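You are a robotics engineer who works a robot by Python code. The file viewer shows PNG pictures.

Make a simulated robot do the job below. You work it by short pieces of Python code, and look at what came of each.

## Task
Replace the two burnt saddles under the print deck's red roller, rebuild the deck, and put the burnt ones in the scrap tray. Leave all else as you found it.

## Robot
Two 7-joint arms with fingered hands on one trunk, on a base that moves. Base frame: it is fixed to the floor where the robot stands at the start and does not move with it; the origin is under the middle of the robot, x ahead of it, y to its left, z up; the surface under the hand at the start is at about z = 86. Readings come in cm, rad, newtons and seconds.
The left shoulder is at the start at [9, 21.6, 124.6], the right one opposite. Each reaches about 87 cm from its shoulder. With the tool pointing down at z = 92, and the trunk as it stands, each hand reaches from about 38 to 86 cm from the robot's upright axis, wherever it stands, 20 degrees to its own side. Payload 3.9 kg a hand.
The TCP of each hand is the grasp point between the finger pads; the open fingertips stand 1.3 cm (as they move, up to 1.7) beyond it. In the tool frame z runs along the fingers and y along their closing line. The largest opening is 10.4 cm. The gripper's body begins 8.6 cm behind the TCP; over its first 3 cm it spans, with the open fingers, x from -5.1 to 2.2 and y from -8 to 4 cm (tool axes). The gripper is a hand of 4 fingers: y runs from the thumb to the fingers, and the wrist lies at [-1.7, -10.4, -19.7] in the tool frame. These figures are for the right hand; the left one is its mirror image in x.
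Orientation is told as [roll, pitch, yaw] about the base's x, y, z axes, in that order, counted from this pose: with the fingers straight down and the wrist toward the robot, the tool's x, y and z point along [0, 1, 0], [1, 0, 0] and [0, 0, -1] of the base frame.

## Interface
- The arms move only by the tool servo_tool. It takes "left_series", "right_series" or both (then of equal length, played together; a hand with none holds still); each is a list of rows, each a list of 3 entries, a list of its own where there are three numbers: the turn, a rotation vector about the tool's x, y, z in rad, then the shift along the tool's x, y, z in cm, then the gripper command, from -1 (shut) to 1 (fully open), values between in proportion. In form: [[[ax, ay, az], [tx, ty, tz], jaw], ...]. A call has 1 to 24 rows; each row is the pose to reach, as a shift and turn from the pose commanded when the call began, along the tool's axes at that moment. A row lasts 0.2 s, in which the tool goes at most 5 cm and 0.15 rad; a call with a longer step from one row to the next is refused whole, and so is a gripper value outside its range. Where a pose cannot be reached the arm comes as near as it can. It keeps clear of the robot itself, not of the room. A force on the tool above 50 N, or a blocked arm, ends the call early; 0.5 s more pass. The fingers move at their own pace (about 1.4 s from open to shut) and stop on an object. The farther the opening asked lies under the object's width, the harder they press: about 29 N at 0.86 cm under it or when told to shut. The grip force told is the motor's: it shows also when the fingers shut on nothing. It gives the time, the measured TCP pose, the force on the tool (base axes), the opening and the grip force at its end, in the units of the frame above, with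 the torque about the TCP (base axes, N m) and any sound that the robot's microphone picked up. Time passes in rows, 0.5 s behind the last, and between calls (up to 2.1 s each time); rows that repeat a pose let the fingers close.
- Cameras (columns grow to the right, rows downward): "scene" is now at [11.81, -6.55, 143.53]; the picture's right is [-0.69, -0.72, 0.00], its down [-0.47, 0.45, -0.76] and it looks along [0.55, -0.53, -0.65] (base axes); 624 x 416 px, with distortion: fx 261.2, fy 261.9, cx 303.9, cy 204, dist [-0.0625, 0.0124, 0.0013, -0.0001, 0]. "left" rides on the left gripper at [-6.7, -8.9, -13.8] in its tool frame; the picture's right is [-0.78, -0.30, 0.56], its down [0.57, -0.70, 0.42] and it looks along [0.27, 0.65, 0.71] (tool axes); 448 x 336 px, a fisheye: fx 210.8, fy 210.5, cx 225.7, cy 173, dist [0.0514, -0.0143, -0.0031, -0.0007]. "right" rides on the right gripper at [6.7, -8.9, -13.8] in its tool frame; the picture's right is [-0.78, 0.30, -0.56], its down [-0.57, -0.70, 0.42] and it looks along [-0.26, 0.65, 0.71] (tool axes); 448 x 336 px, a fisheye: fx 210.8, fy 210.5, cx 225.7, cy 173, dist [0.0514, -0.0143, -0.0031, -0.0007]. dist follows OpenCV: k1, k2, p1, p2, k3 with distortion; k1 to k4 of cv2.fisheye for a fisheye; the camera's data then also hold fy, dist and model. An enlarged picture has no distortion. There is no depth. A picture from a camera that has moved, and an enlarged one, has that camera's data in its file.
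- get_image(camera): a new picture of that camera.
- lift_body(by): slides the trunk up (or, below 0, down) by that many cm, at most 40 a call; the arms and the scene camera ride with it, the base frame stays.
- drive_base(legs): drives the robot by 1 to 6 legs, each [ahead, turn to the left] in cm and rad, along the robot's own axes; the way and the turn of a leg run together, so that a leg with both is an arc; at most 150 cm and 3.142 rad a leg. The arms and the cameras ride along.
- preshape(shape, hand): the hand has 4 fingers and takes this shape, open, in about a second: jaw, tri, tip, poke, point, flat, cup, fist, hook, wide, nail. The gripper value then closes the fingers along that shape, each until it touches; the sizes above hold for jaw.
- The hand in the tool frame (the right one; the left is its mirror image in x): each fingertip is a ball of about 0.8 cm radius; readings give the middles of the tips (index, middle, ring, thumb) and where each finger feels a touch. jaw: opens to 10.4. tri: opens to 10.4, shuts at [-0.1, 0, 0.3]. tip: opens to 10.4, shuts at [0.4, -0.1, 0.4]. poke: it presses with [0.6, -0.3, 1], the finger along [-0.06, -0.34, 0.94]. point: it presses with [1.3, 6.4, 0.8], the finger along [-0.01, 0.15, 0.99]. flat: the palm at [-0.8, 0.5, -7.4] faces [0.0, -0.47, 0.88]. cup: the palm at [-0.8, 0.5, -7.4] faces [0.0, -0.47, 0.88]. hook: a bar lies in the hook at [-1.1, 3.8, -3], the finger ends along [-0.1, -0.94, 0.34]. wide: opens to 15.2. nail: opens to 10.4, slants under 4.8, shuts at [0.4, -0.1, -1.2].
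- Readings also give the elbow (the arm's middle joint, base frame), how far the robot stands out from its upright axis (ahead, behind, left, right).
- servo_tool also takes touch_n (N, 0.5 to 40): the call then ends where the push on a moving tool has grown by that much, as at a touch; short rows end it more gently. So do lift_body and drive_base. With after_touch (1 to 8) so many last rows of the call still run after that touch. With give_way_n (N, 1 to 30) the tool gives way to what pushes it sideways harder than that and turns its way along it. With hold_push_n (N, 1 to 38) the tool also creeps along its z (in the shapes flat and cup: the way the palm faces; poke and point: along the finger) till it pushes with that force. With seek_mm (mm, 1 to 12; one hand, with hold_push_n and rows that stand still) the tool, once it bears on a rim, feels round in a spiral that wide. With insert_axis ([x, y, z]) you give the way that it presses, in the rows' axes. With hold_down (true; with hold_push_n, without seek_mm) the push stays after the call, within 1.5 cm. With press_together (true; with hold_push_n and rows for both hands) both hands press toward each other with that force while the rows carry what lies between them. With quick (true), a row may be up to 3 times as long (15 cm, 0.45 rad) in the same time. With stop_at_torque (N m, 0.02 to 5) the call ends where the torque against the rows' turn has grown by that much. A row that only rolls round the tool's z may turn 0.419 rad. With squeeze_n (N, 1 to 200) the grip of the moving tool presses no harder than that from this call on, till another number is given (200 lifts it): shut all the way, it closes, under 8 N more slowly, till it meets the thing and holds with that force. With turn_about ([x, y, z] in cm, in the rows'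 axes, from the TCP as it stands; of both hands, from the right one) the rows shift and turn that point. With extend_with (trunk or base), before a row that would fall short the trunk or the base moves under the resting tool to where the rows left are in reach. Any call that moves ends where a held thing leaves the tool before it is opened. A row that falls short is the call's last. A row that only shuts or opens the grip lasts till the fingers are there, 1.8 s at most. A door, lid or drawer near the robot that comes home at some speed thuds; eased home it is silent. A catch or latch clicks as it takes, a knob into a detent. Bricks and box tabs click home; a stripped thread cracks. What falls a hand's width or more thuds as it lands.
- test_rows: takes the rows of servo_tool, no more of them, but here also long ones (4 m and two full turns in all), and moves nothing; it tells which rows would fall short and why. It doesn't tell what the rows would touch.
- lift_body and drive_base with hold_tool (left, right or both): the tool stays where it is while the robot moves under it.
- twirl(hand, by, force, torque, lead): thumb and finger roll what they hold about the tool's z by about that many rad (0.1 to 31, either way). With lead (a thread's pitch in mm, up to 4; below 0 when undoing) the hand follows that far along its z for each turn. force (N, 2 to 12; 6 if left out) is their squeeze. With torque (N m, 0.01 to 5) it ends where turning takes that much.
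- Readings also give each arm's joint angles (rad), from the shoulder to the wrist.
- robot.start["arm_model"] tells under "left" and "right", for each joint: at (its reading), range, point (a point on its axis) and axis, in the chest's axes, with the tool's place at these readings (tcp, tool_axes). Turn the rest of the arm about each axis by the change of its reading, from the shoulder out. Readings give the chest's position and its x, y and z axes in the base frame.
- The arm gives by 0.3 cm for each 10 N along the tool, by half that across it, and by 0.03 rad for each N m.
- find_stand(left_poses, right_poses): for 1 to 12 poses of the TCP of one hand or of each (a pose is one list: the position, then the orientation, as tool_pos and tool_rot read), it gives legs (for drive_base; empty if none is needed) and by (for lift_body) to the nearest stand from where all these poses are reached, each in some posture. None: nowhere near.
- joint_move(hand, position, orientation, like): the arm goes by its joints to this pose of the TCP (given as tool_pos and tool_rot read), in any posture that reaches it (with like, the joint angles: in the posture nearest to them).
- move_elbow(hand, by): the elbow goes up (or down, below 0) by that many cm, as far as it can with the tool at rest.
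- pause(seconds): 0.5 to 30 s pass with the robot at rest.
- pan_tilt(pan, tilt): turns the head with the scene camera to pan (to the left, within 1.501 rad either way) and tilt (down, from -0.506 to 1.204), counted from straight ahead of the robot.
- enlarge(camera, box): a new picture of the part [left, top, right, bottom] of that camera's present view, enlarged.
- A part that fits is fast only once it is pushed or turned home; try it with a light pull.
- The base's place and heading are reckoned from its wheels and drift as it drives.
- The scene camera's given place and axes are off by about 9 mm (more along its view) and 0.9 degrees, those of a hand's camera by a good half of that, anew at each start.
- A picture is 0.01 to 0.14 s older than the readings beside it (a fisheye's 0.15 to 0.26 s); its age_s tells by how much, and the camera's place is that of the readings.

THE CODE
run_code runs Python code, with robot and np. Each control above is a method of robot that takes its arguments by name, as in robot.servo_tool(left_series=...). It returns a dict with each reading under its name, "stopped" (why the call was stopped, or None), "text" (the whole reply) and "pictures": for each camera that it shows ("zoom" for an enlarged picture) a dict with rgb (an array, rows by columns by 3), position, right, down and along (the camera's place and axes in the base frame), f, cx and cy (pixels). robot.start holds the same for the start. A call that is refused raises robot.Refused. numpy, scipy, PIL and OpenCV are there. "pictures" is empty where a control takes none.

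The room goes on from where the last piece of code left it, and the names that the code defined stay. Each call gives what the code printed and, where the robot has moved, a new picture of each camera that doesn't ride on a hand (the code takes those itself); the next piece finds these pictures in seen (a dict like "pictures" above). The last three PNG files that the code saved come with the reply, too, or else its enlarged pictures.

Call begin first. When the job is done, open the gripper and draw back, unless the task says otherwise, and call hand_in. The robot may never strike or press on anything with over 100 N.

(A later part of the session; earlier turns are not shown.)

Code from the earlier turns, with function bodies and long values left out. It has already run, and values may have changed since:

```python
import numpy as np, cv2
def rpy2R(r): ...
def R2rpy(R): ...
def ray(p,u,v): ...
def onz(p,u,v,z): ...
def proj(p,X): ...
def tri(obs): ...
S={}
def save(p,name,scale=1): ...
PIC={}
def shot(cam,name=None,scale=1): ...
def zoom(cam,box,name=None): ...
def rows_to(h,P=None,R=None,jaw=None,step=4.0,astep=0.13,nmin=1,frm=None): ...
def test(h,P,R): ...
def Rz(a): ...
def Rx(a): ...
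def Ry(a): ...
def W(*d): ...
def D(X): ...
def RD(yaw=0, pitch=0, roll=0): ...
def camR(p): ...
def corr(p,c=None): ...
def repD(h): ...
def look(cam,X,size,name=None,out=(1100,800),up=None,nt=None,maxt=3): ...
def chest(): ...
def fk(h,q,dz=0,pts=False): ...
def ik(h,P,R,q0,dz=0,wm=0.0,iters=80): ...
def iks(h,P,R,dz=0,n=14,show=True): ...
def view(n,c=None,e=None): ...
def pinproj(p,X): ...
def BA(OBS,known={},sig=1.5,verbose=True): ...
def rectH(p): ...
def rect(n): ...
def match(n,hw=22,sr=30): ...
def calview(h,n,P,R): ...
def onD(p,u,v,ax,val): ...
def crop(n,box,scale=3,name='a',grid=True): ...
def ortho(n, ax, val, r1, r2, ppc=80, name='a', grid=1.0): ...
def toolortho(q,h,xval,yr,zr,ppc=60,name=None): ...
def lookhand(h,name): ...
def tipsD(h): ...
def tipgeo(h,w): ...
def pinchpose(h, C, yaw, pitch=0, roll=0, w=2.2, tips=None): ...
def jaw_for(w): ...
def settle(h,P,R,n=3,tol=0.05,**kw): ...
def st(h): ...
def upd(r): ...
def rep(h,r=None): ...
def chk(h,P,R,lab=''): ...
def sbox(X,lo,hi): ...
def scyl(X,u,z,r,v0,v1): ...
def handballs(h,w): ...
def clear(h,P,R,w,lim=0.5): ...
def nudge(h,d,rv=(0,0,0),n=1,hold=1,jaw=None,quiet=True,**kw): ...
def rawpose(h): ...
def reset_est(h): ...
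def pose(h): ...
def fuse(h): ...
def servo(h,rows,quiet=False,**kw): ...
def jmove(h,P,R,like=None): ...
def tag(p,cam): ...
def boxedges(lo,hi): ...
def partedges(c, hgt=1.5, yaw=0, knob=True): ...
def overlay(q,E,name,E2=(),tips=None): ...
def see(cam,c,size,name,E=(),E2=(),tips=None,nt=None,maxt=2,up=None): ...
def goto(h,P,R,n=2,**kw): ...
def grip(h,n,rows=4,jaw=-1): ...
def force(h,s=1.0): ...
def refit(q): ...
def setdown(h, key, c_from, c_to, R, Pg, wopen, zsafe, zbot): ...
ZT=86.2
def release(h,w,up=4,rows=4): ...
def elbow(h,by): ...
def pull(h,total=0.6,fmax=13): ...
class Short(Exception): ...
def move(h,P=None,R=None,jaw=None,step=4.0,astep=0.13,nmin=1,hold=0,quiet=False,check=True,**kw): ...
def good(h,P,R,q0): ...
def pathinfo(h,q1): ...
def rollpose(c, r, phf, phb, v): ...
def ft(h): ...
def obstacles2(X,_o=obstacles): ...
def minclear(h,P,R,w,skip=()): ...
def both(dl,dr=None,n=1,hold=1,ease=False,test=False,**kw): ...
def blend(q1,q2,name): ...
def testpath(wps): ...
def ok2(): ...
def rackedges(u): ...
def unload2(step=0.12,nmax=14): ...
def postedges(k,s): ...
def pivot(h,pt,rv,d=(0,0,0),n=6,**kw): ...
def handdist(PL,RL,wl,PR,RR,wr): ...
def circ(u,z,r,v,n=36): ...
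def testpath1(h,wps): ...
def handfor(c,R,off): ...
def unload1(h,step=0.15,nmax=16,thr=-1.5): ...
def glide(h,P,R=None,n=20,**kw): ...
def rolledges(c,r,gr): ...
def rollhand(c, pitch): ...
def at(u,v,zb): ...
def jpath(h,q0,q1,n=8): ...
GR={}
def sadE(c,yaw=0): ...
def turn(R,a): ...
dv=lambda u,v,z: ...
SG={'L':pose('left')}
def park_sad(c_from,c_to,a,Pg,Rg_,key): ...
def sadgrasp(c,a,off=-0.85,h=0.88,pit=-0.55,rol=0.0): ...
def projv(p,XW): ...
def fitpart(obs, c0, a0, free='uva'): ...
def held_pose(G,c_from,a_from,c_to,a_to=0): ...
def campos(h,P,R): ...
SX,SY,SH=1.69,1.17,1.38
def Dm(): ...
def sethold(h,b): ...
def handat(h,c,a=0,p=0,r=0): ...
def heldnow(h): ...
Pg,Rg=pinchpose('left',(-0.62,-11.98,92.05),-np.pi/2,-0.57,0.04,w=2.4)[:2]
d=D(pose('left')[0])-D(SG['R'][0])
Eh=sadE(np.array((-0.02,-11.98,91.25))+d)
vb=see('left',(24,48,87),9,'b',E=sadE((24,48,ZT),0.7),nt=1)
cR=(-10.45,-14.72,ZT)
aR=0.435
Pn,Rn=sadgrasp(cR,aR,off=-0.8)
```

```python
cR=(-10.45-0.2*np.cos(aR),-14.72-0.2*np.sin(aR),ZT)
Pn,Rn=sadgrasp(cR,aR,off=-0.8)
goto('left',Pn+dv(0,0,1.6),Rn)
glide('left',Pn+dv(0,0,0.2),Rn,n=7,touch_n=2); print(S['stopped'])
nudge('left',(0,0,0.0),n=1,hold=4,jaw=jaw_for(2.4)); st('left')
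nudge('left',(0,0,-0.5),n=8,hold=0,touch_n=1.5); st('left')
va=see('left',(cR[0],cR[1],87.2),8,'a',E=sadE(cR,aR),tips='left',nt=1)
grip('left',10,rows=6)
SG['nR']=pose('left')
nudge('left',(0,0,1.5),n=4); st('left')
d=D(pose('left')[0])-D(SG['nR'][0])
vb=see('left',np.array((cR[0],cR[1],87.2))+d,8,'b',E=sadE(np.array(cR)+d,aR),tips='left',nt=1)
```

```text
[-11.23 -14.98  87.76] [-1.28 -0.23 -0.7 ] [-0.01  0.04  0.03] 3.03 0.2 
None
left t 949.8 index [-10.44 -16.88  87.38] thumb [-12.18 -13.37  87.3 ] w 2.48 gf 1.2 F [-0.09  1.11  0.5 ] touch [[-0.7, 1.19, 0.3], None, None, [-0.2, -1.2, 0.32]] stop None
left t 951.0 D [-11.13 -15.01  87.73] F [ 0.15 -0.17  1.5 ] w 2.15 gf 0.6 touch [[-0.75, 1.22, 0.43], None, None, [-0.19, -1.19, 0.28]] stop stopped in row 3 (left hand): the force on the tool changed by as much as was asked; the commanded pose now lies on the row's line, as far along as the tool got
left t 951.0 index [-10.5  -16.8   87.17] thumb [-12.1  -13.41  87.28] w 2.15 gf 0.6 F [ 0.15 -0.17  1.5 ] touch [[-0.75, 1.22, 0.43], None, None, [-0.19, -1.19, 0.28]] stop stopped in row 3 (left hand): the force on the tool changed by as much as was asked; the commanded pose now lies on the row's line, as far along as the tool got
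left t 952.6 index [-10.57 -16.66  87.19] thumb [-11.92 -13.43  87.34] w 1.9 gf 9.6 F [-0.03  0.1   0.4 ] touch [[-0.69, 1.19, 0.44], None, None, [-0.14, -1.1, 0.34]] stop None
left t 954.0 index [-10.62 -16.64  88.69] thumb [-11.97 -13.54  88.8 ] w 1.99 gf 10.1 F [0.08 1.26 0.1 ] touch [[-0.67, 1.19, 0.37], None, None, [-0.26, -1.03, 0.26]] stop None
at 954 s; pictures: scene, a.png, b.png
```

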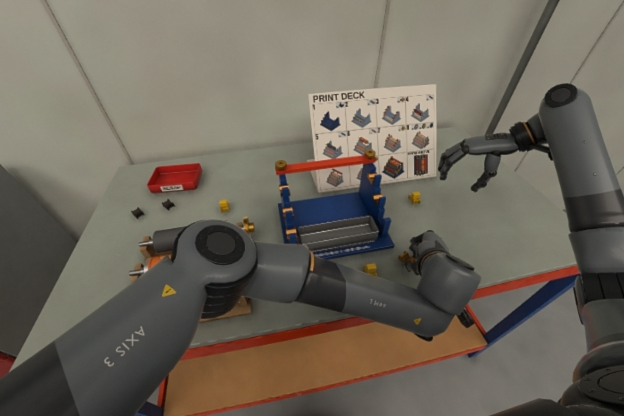

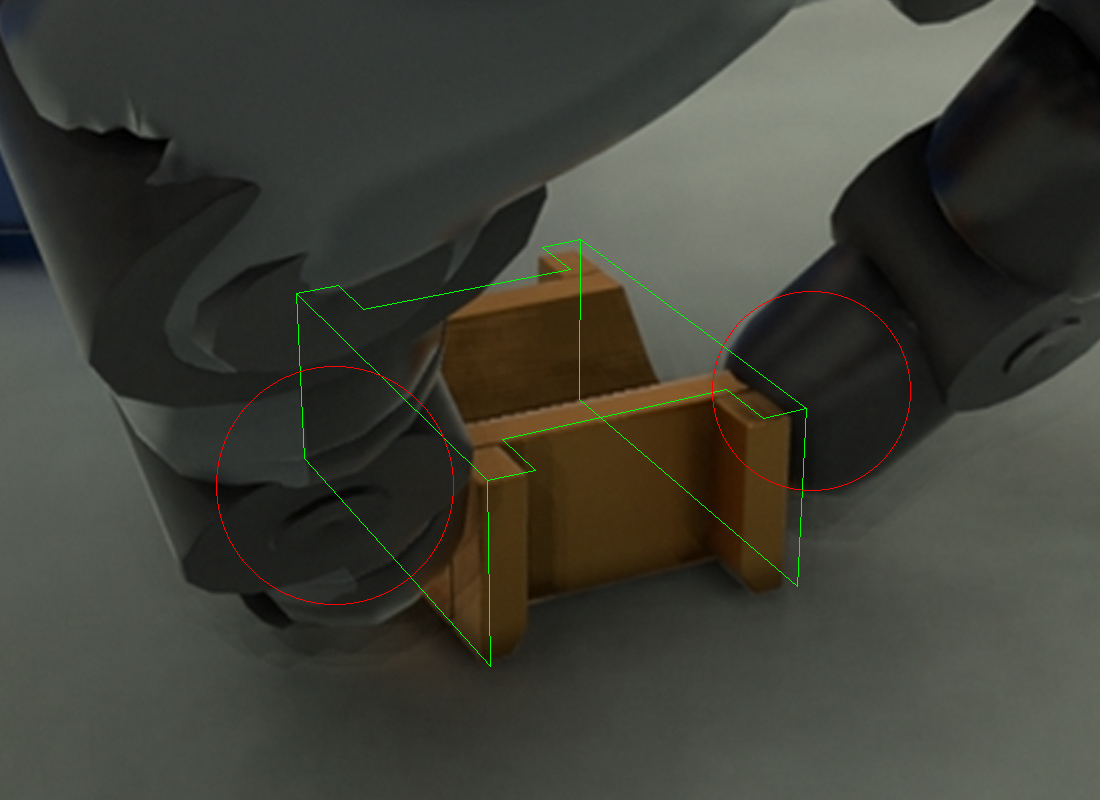

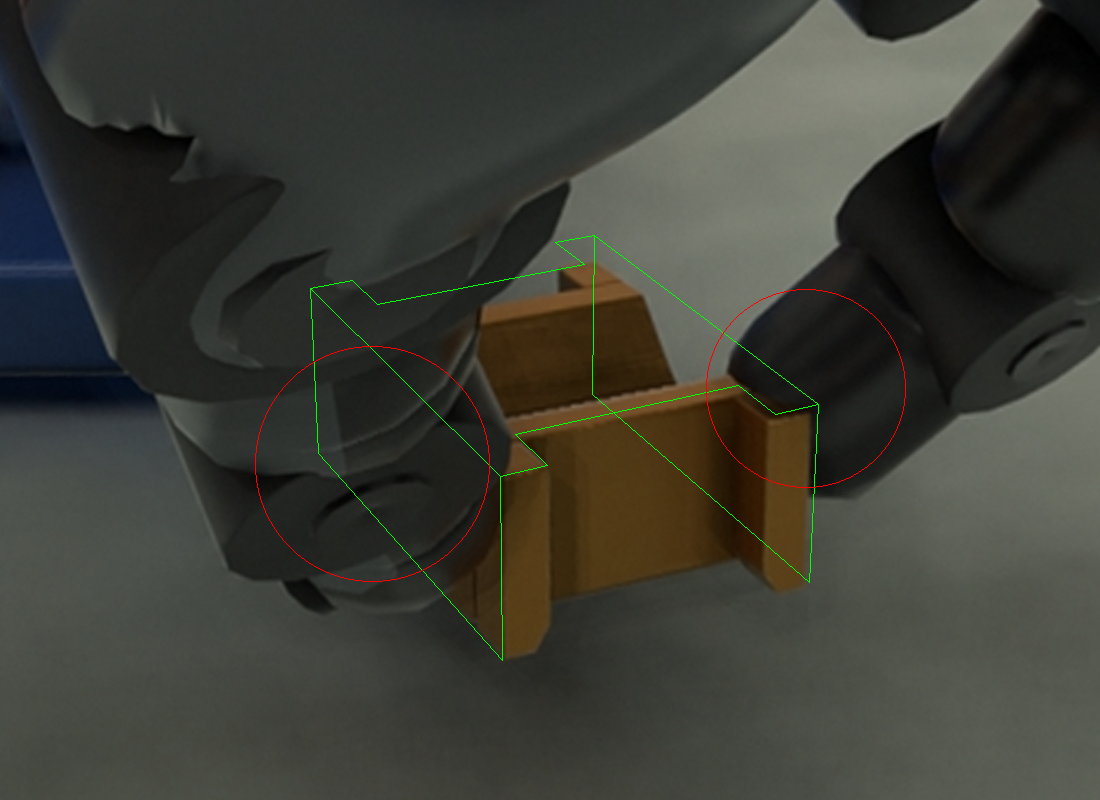

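```python
Ps,Rs=held_pose(SG['nR'],cR,aR,(-0.02,-11.98,91.25))
sethold('left',dict(zip('uvz',np.array(cR)+d),a=aR-0.02,p=0.07,r=0))
nudge('left',(0,0,11),n=5)
Ph,Rh=handat('left',(-1.5,-11.98,98)); move('left',Ph,Rh,step=2.5)
Ph,Rh=handat('left',(-0.3,-11.98,94.85)); move('left',Ph+dv(0,0,1),Rh,step=2); goto('left',Ph,Rh); st('left')
c,e=heldnow('left'); print(c,e)
va=see('left',c+(0,0,-0.3),8,'a',E=sadE(c),E2=postedges(1,-1),nt=1)
vb=see('right',c+(0,0,-0.3),8,'b',E=sadE(c),E2=postedges(1,-1),nt=1)
```

```text
left t 957.0 D [ -2.2  -11.92  99.5 ] F [ 0.71 -0.33 -0.4 ] w 1.99 gf 9.8 touch [[-0.72, 1.17, 0.39], None, None, [-0.22, -1.1, 0.34]] stop None
left t 957.9 D [ -0.96 -11.92  97.31] F [-0.53  0.07 -1.  ] w 1.99 gf 9.9 touch [[-0.69, 1.22, 0.4], None, None, [-0.18, -1.04, 0.27]] stop None
left t 958.5 index [ -1.04 -13.7   95.78] thumb [ -1.03 -10.32  95.89] w 1.99 gf 10.0 F [ 0.48  0.13 -0.5 ] touch [[-0.68, 1.18, 0.44], None, None, [-0.16, -1.15, 0.32]] stop None
[ -0.28 -11.97  94.84] [ 0. -0. -0.]
at 959 s; pictures: scene, a.png, b.png
```

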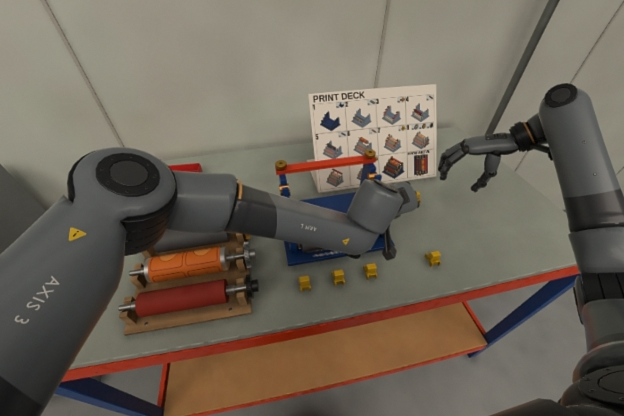

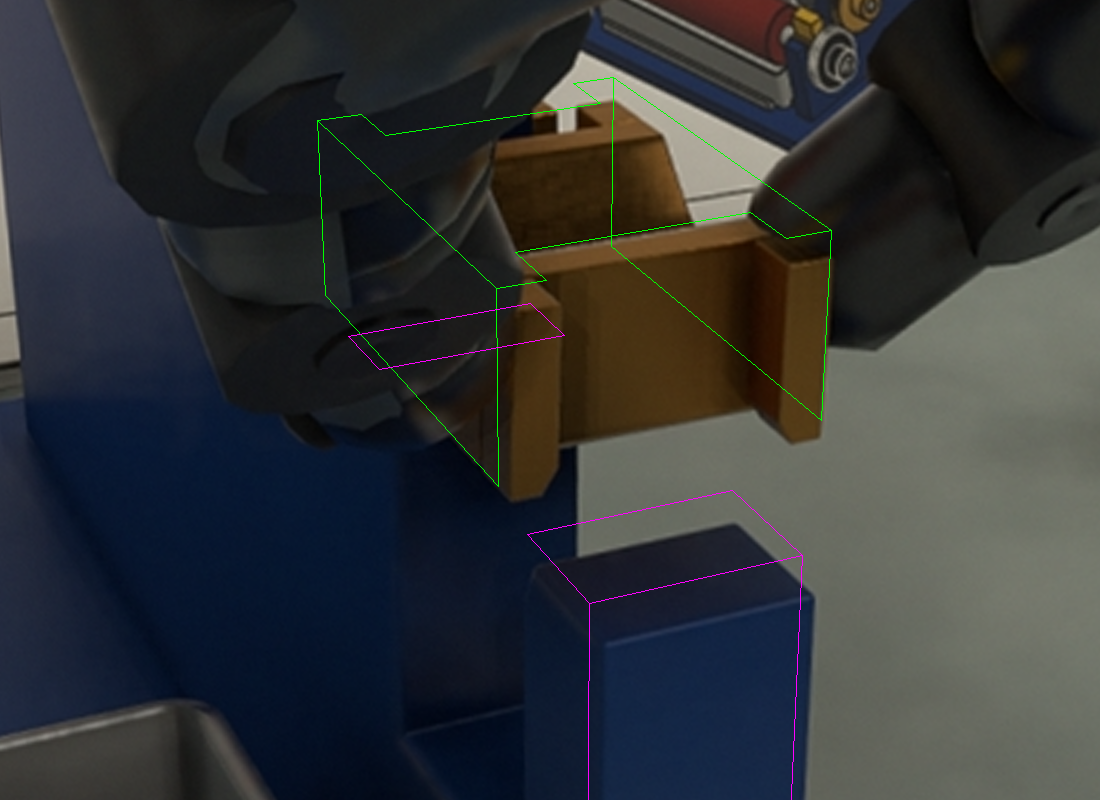

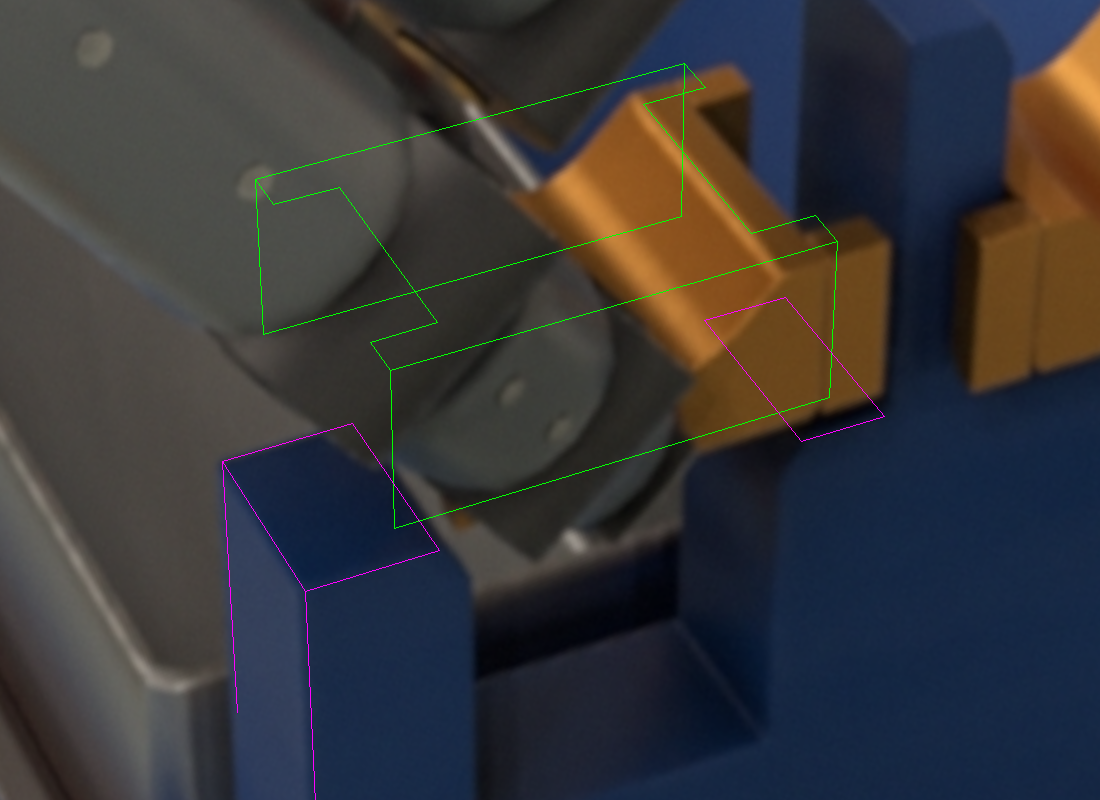

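```python
def shifted(vw,dx,dy):
    v2=dict(vw); v2['cx']=vw['cx']+dx; v2['cy']=vw['cy']+dy; return v2
A=shifted(va,10,36); B=shifted(vb,0,2)
obs=[(A,m,p) for m,p in (((-SX,-SY,SH),(828,259)),((-SX,-SY,0),(820,437)),((-SX,SY,0),(511,500)),((-SX,SY,SH),(513,311)),((SX,-SY,SH),(615,101)),((SX,-0.84,SH),(578,107)))]
obs+=[(B,m,p) for m,p in (((SX,-SY,SH),(891,241)),((SX,-SY,0),(884,397)),((SX,SY,SH),(733,65)),((-SX,-SY,0),(455,529)))]
b=fitpart(obs,c,0,'uvzapr'); sethold('left',b)
Ph,Rh=handat('left',(-0.02,-11.98,94.45)); goto('left',Ph,Rh,n=2)
Ph,Rh=handat('left',(-0.02,-11.98,93.3)); glide('left',Ph,Rh,n=10,touch_n=2); print(S['stopped']); c,e=heldnow('left'); print(c,e)
va=see('left',c+(0,0,0.3),8,'a',E=sadE(c),E2=postedges(1,-1),nt=1)
vb=see('right',c+(0,0,0.3),8,'b',E=sadE(c),E2=postedges(1,-1),nt=1)
```

```text
{'u': 0.104, 'v': -12.108, 'z': 94.807, 'a': 0.008, 'p': -0.018, 'r': 0.004} rms 1.6
left t 961.8 D [ -1.06 -11.78  94.74] F [ 1.21 -1.85  0.2 ] w 2.03 gf 9.6 touch [[-0.72, 1.17, 0.45], None, None, [-0.15, -1.24, 0.31]] stop stopped in row 10 (left hand): the force on the tool changed by as much as was asked; the commanded pose now lies on the row's line, as far along as the tool got
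[ -1.06 -11.78  94.74] [ 1.21 -1.85  0.2 ] [-0.01 -0.02  0.02] 2.03 9.6 stopped in row 10 (left hand): the force on the tool changed by as much as was asked; the commanded pose now lies on the row's line, as far along as the tool got
stopped in row 10 (left hand): the force on the tool changed by as much as was asked; the commanded pose now lies on the row's line, as far along as the tool got
[ -0.06 -11.99  93.21] [-0.  0. -0.]
at 962 s; pictures: scene, a.png, b.png
```

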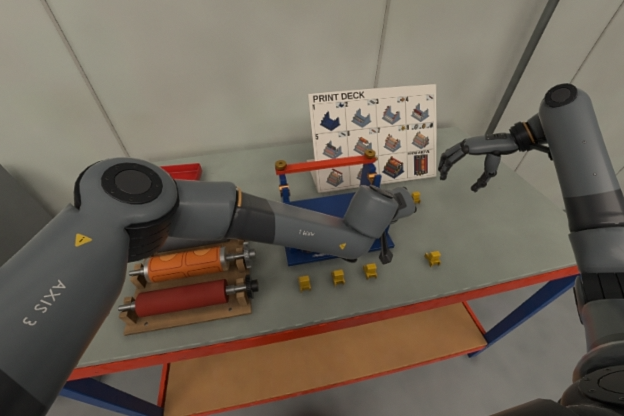

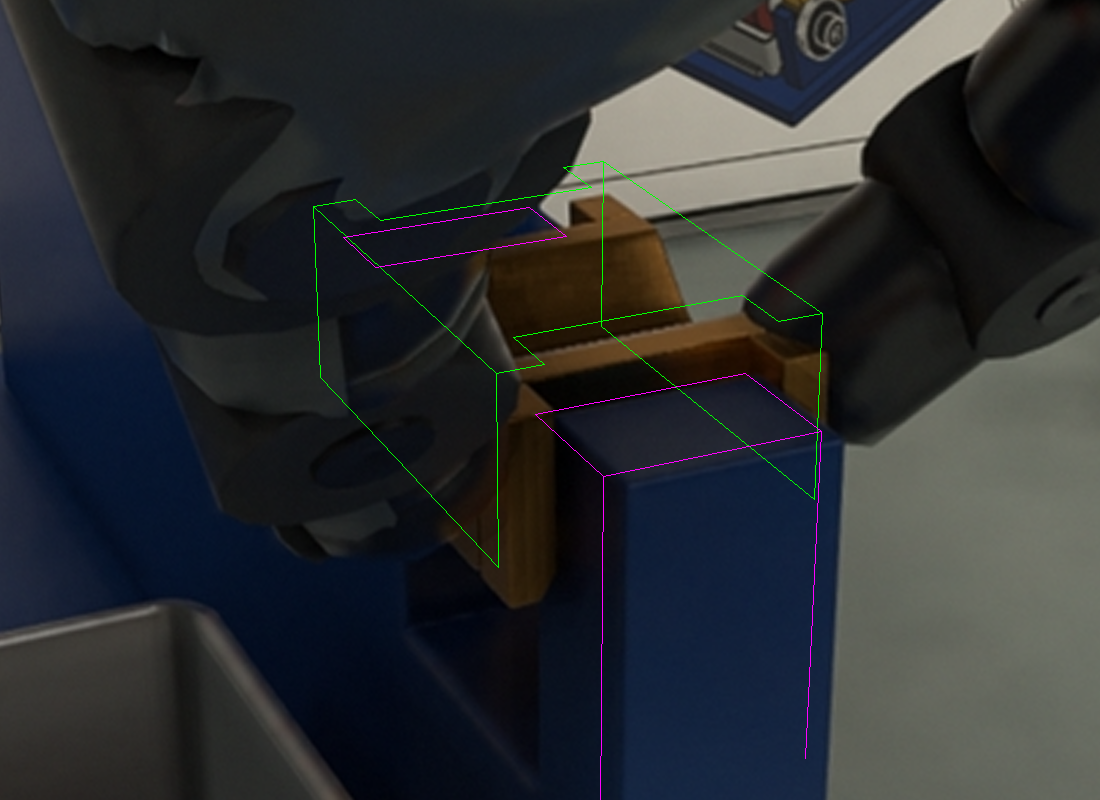

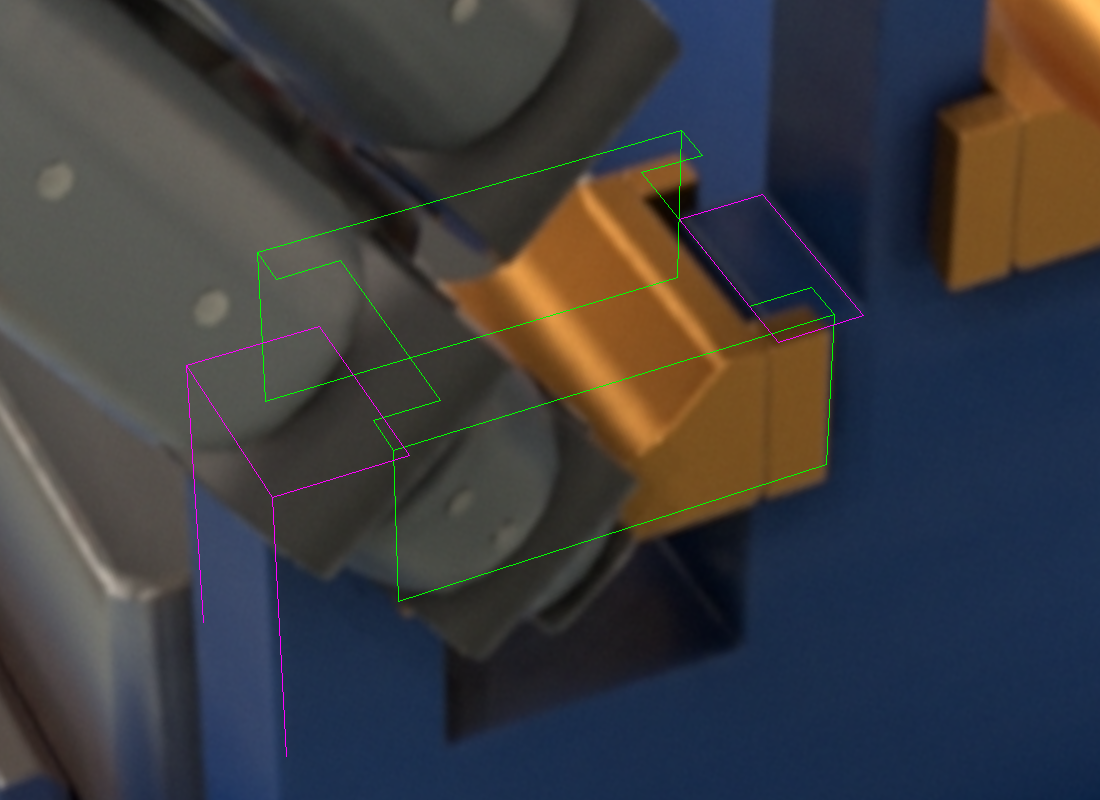

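```python
Ph,Rh=handat('left',(0.0,-12.05,90.95)); glide('left',Ph,Rh,n=18,touch_n=3.5); print(S['stopped']); c,e=heldnow('left'); print(c,e); st('left')
c=np.array((-0.02,-11.98,91.25))
va=see('left',c+(0,0,1),8,'a',E=sadE(c),E2=postedges(1,-1),nt=1)
vb=see('right',c+(0,0,1),8,'b',E=sadE(c),E2=postedges(1,-1),nt=1)
```

```text
left t 965.6 D [ -1.01 -11.88  92.91] F [-0.42  0.82 -0.1 ] w 1.86 gf 10.4 touch [[-0.72, 1.08, 0.38], None, None, [-0.08, -1.16, 0.35]] stop stopped in row 16 (left hand): the force on the tool changed by as much as was asked; the commanded pose now lies on the row's line, as far along as the tool got
[ -1.01 -11.88  92.91] [-0.42  0.82 -0.1 ] [ 0.02 -0.    0.  ] 1.86 10.4 stopped in row 16 (left hand): the force on the tool changed by as much as was asked; the commanded pose now lies on the row's line, as far along as the tool got
stopped in row 16 (left hand): the force on the tool changed by as much as was asked; the commanded pose now lies on the row's line, as far along as the tool got
[ -0.   -12.08  91.38] [-0.  0. -0.]
left t 965.6 index [ -1.15 -13.64  92.36] thumb [ -1.18 -10.12  92.42] w 1.86 gf 10.4 F [-0.42  0.82 -0.1 ] touch [[-0.72, 1.08, 0.38], None, None, [-0.08, -1.16, 0.35]] stop stopped in row 16 (left hand): the force on the tool changed by as much as was asked; the commanded pose now lies on the row's line, as far along as the tool got
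at 966 s; pictures: scene, a.png, b.png
```

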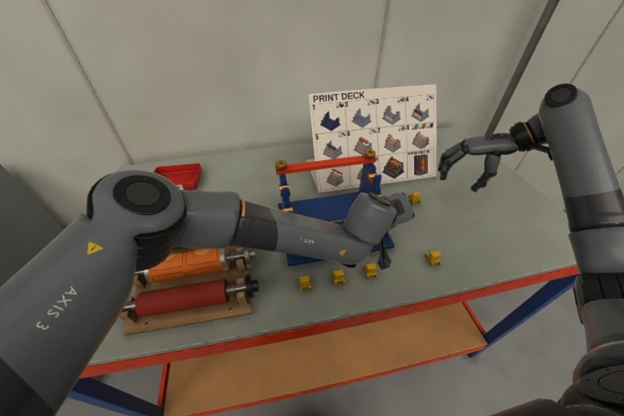

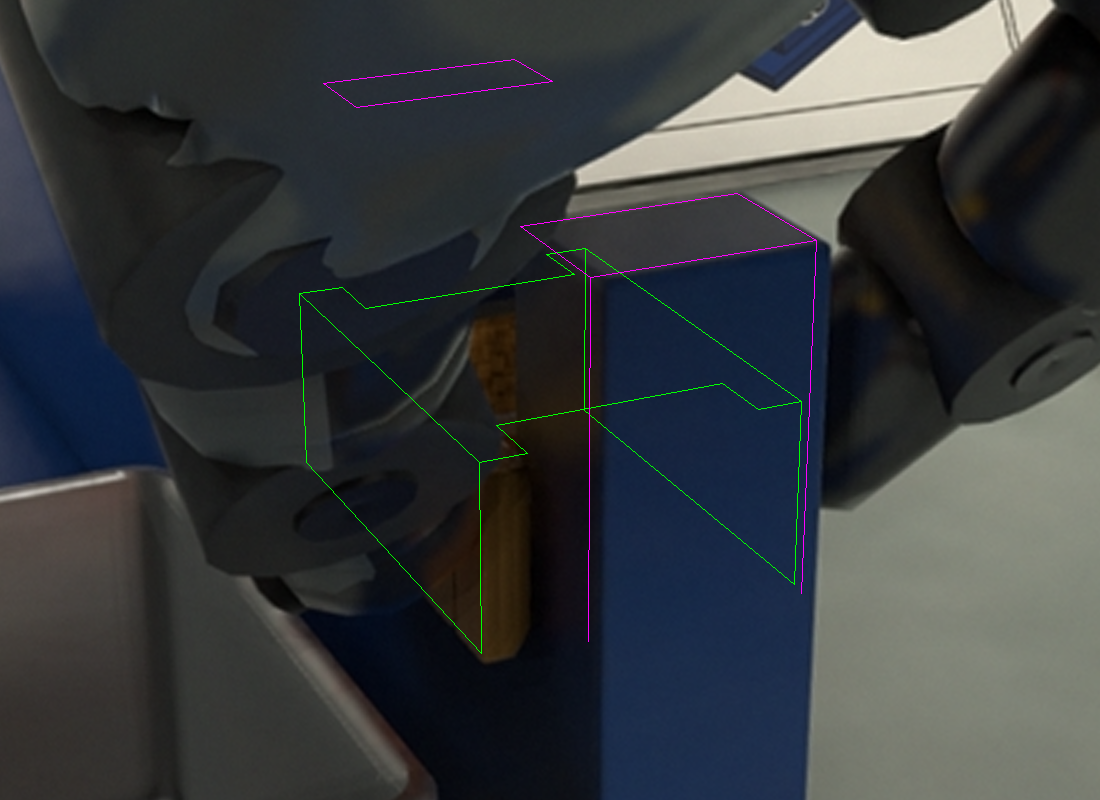

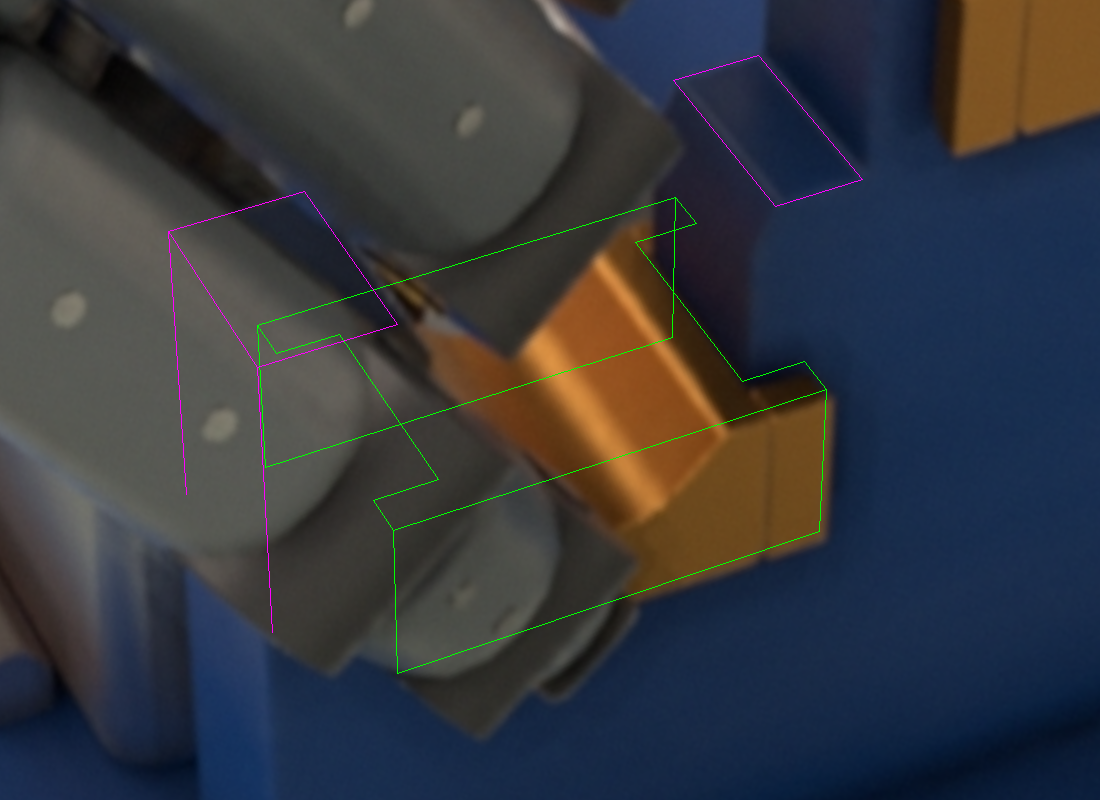

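```python
release('left',3.0,up=5); robot.pause(seconds=0.5); reset_est('left')
nudge('left',(-3,0,7),n=4)
vb=see('right',c+(0,0,1),8,'b',E=sadE(c),E2=postedges(1,-1),nt=1)
print(S['left_joint angles'])
move('left',W(-3,12,106),RD(-1.2,-0.4,0)); print(S['left_joint angles'])
move('left',W(0,36,108),RD(-0.8,-0.3,0)); print(S['left_joint angles'])
move('left',W(2,60,108),RD(-0.5,-0.1,0)); print(S['left_joint angles'])
va=see('scene',(0,-12,92),8,'a',E=sadE((-0.02,-11.98,91.25)),E2=postedges(1,-1))
```

```text
left t 967.3 index [ -1.17 -14.27  92.32] thumb [-1.27 -9.55 92.32] w 2.96 gf 0.0 F [-0.03  0.51  0.5 ] touch None stop None
[1.869, 0.255, -1.719, 1.641, 0.663, -0.689, 0.862]
left t 973.0 D [ -3.07  12.05 106.07] F [ 0.45 -0.92  0.1 ] w 2.96 gf 0.0 touch None stop None
[1.843, 1.028, -1.836, 2.21, 0.752, -0.524, 0.806]
left t 974.9 D [ -0.02  35.88 107.98] F [0.02 0.32 0.1 ] w 2.96 gf 0.1 touch None stop None
[1.937, 1.667, -2.039, 2.323, 1.168, -0.401, 0.428]
left t 977.4 D [  1.99  60.16 107.99] F [ 0.36  0.2  -0.1 ] w 2.96 gf 0.0 touch None stop None
[1.946, 1.803, -2.025, 1.798, 2.103, -0.693, -0.414]
at 977 s; pictures: scene, b.png, a.png
```

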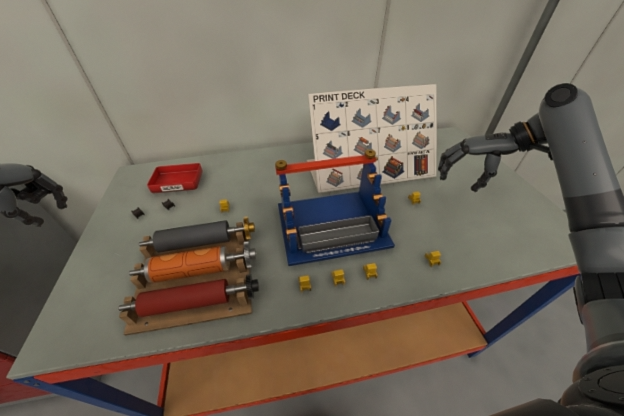

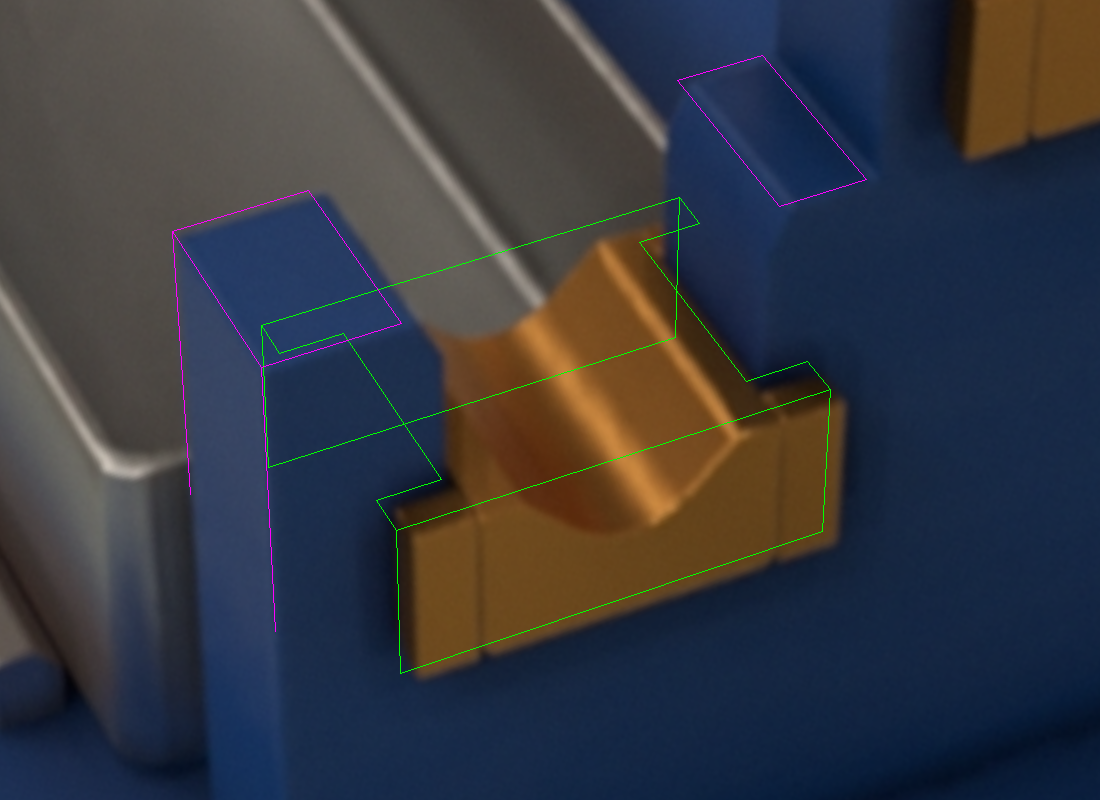

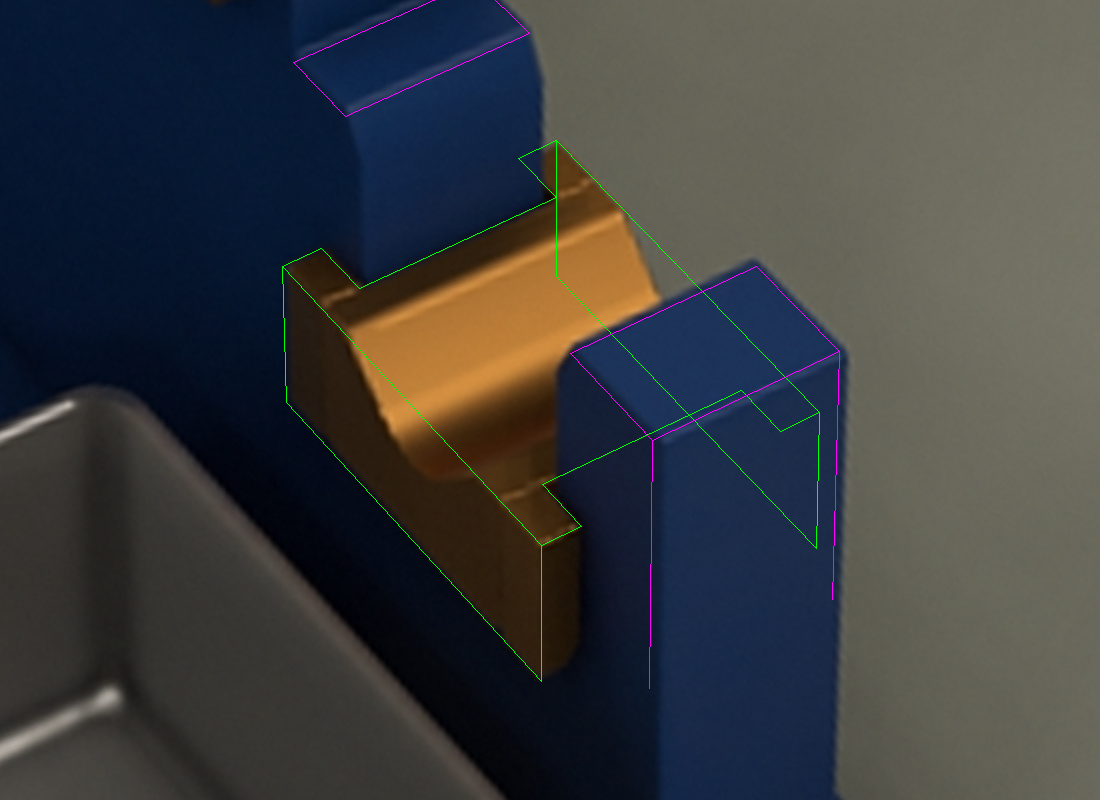

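```python
R0=RD(0,0,0)
try:
    move('right',W(-3,-20,103),RD(0.3,-0.1,0),jaw=jaw_for(5.6)); print(S['right_joint angles'])
    move('right',W(-4,-2,101),RD(0,-0.1,0),step=3); print(S['right_joint angles'])
    move('right',W(-6,15,101),RD(0,-0.05,0),step=3); print(S['right_joint angles'])
    move('right',W(-11.5,36.2,97),R0,step=3); print(S['right_joint angles'])
except Exception as e: print('ERR',e)
st('right'); print(tipsD('right'))
```

```text
(est reset right [-0.14  0.07  0.01] [  19.44   -3.25 -260.19] )
right t 979.2 D [ -3.14 -19.93 103.01] F [ 0.34  0.3  -0.5 ] w 5.5 gf 0.1 touch None stop None
[-0.009, 0.862, 0.222, 2.265, 0.77, -1.45, 0.372]
  (est reset right [-4.55 -0.97 -0.27] [ 8.96  1.99 -1.73] )
right t 981.1 D [ -8.55  -2.97 100.73] F [-0.26 -0.17  0.1 ] w 5.5 gf 0.0 touch None stop None
ERR off target .37], [-3.19, 3.62, 0.12], [0.02, -3.7, 0.29]]
right_joint angles: [0.061, 0.386, -0.267, 2.512, 0.094, -1.756, 0.508]
right_elbow: [-5.02, -57.15, 94.43]
right joints allow a turn about the tool's z of: [0.873, -4.363]
trunk travel left (down, up): [-66.5, 27.5]
robot x, y, heading: [-9.17, -22.67, -0.235]
stands out: [63.2, 24.4, 55.7, 39.2]
chest position: [-9.14, -22.85, 121.22]
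chest axes: [[0.9734, -0.2293, 0.0], [0.2293, 0.9734, -0.0002], [0.0, 0.0002, 1.0]]
head pan, tilt: [-0.199, 0.75]
right t 981.1 index [ -4.72  -2.97 100.65] thumb [-12.08  -2.   100.1 ] w 5.5 gf 0.0 F [-0.26 -0.17  0.1 ] touch None stop None
[[ -4.72  -2.97 100.65]
 [ -5.43  -4.97 100.65]
 [ -5.87  -6.99 100.84]
 [-12.08  -2.   100.1 ]]
at 981 s; pictures: scene
```

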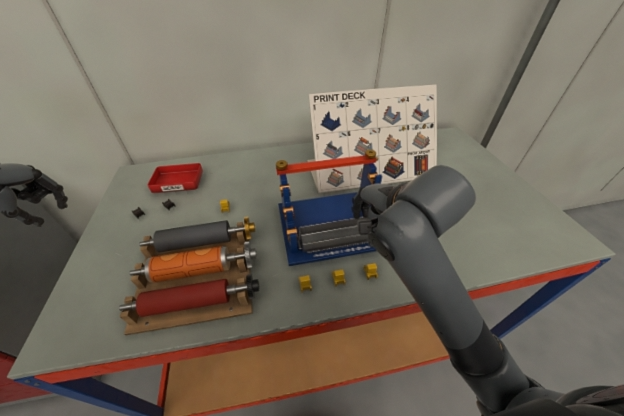

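```python
import types, dis
R0=np.array([[0,1,0],[1,0,0],[0,0,-1.]])
mine=set('P R w v va vb vc vs vr vl E c d e b A B obs cs aL aR cL cR Rg Pg Ph Rh Pn Rn Ps Rs Pt Rt q0 qa qb r sol eu ev ez dv turn TR SX SY SH GR SG HELD Rot R2 v1 v2 vt F T X Rr Eh s h a i z R0 Pg2 Ph2 f pit rol lab nm vw b2 b3 tgt Dm projv fitpart shifted campos sadE jpath sethold handat heldnow held_pose park_sad sadgrasp NEWL vs2'.split())
def gl(code):
    out={i.argval for i in dis.get_instructions(code) if i.opname=='LOAD_GLOBAL'}
    for k in code.co_consts:
        if isinstance(k,types.CodeType): out|=gl(k)
    return out
HG={}
for n_,f_ in list(globals().items()):
    if isinstance(f_,types.FunctionType) and f_.__globals__ is globals():
        HG[n_]=gl(f_.__code__)
        u_=HG[n_]&mine
        if u_: print(n_,u_)
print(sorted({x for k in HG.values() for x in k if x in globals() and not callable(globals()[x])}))
robot.pause(seconds=0.5); reset_est('right'); reset_est('left'); print(np.round(RD(0,0,0),3)); st('right')
```

```text
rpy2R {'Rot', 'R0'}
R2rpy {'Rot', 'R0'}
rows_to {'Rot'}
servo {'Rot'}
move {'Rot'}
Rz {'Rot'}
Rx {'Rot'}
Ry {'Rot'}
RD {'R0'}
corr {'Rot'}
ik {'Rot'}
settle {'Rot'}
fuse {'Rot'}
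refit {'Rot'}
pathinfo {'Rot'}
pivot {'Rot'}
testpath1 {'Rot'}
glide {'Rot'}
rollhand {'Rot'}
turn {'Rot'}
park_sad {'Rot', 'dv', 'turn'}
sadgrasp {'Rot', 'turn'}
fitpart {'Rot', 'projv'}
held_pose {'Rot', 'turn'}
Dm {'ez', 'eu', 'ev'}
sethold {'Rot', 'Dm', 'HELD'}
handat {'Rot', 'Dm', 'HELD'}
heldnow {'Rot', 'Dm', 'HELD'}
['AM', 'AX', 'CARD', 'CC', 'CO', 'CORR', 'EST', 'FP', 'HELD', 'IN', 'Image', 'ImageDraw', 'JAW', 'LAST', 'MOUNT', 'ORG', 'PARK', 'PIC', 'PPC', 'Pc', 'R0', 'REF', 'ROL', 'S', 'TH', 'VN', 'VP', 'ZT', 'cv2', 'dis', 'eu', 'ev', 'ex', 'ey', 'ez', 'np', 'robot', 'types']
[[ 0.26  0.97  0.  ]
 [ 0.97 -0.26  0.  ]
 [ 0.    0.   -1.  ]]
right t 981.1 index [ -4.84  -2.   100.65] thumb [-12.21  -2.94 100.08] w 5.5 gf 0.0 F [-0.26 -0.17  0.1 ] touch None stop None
at 982 s; pictures: scene
```

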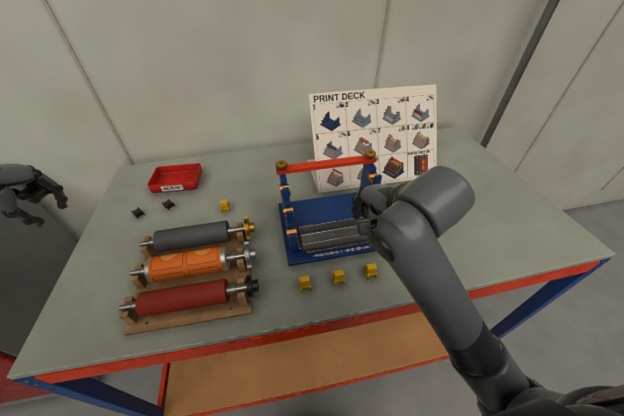

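```python
upd(robot.pause(seconds=0.5)); reset_est('right')
RV=RD(0,0,0)
move('right',W(-4,-2,101),RD(0,-0.05,0),step=3); print(S['right_joint angles'],D(S['right_elbow']))
if S['right_elbow'][2]<103: elbow('right',106-S['right_elbow'][2])
try:
    move('right',W(-6,15,101),RD(0,-0.05,0),step=3); print(S['right_joint angles'],D(S['right_elbow']))
    move('right',W(-11.5,36.2,97),RV,step=3); print(S['right_joint angles'],D(S['right_elbow']))
except Exception as e: print('ERR',e)
st('right'); print(tipsD('right'))
```

```text
right t 982.9 D [ -4.01  -1.92 100.93] F [-0.53 -0.35 -0.7 ] w 5.49 gf 0.0 touch None stop None
[0.243, 0.368, -0.26, 2.328, 0.154, -1.801, 0.515] [-37.26 -14.29  95.46]
right D [ -4.04  -1.9  100.9 ] joints [0.33, 0.963, -0.433, 2.402, 0.529, -1.578, 0.981] elbow [-36.52 -27.31 105.95]
right t 985.8 D [ -6.03  14.96 101.08] F [0.97 0.25 0.1 ] w 5.49 gf 0.1 touch None stop None
[0.717, 0.583, -0.89, 2.262, 0.319, -1.852, 1.25] [-26.11 -16.36 104.14]
right t 987.9 D [-11.55  36.29  96.92] F [-0.08  0.29  0.3 ] w 5.49 gf 0.0 touch None stop None
[1.166, 0.117, -1.295, 1.791, 0.504, -1.838, 1.721] [-20.35   0.5  110.04]
right t 987.9 index [-7.87 37.27 96.47] thumb [-15.25  36.31  96.62] w 5.49 gf 0.0 F [-0.08  0.29  0.3 ] touch None stop None
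[[ -7.87  37.27  96.47]
 [ -8.04  35.16  96.55]
 [ -7.93  33.1   96.81]
 [-15.25  36.31  96.62]]
at 988 s; pictures: scene
```

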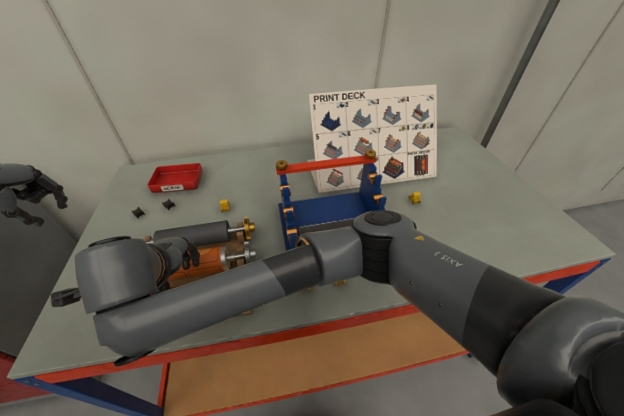

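```python
goto('right',W(-11.62,36.2,93.5),RV)
glide('right',W(-11.62,36.2,90.1),RV,n=12,touch_n=3); st('right'); print(S['stopped'])
vr=see('right',(-11.4,48,90.5),11,'a',E=rolledges((-11.55,37.03,90.3),2.5,2.55),E2=rackedges(-11.4),nt=1)
```

```text
[-11.62  36.2   90.12] [-1.09 -0.18  0.5 ] [ 0.   -0.05  0.  ] 5.55 0.1 
right t 992.6 index [-7.94 37.18 89.67] thumb [-15.32  36.22  89.82] w 5.55 gf 0.1 F [-1.09 -0.18  0.5 ] touch [None, [-1.09, 5.93, -1.38], None, None] stop None
None
at 993 s; pictures: scene, a.png
```

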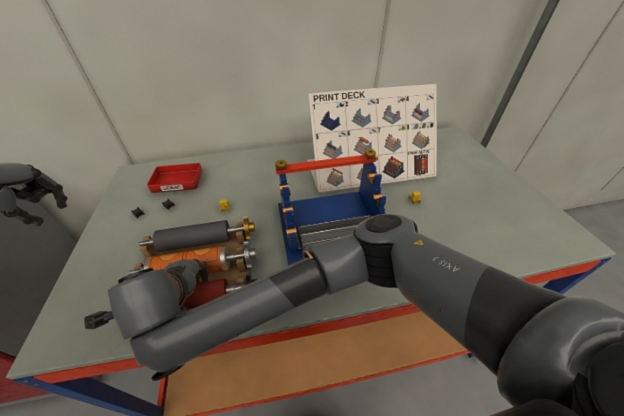

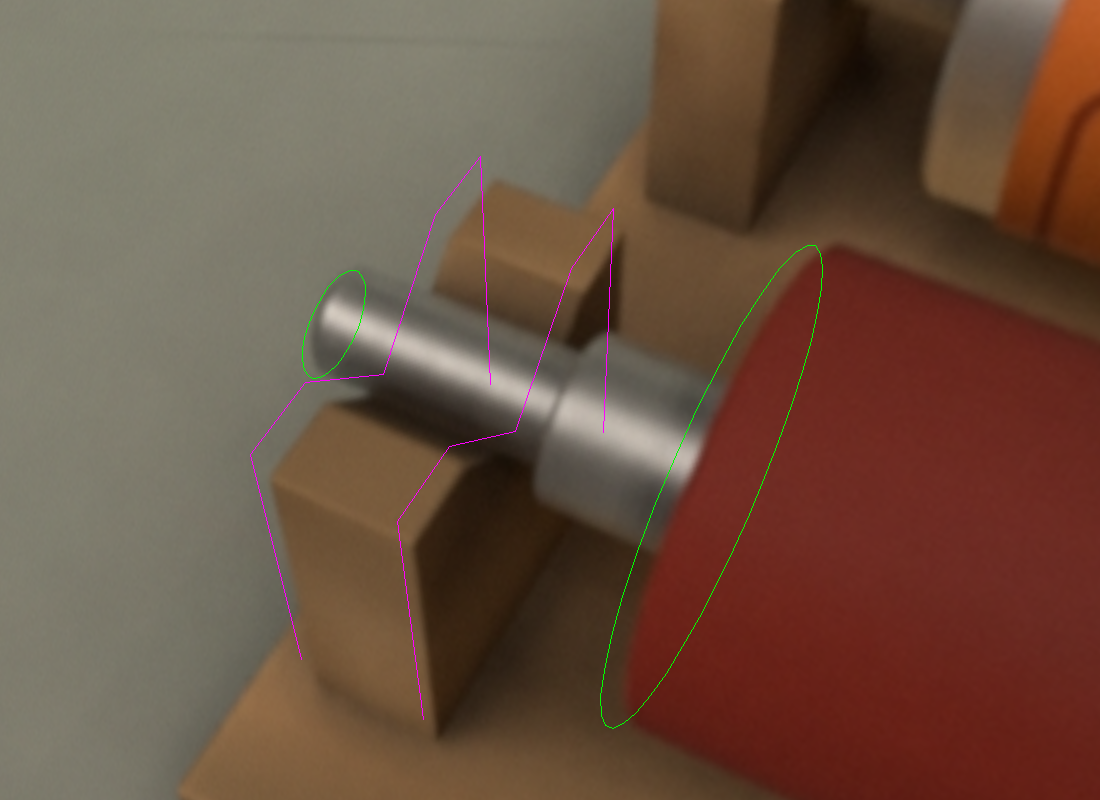

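```python
grip('right',29,rows=6)
GR['P2'],GR['R2']=pose('right')
nudge('right',(0,0,1.5),n=6,hold=2); st('right'); print(ft('right'))
vr=see('right',(-11.4,48,91.8),11,'a',E=rolledges((-11.55,36.87,91.6),2.5,2.55),E2=rackedges(-11.4),nt=1)
```

```text
right t 995.1 index [-8.78 37.16 89.77] thumb [-14.59  36.23  89.85] w 3.76 gf 28.8 F [ 2.39 -0.82 -1.4 ] touch [[0.92, 2.44, 0.43], [-1.19, 2.39, 0.17], [-3.19, 2.45, -0.12], [0.01, -2.36, 0.21]] stop None
right t 996.8 index [-8.75 37.14 91.28] thumb [-14.56  36.22  91.37] w 3.65 gf 29.0 F [  0.26   0.17 -10.6 ] touch [[0.89, 2.37, 0.34], [-1.14, 2.38, 0.17], [-3.21, 2.4, -0.12], [0.0, -2.42, 0.16]] stop None
(array([  0.26,   0.17, -10.6 ]), array([-0.06,  0.  ,  0.01]))
at 997 s; pictures: scene, a.png
```

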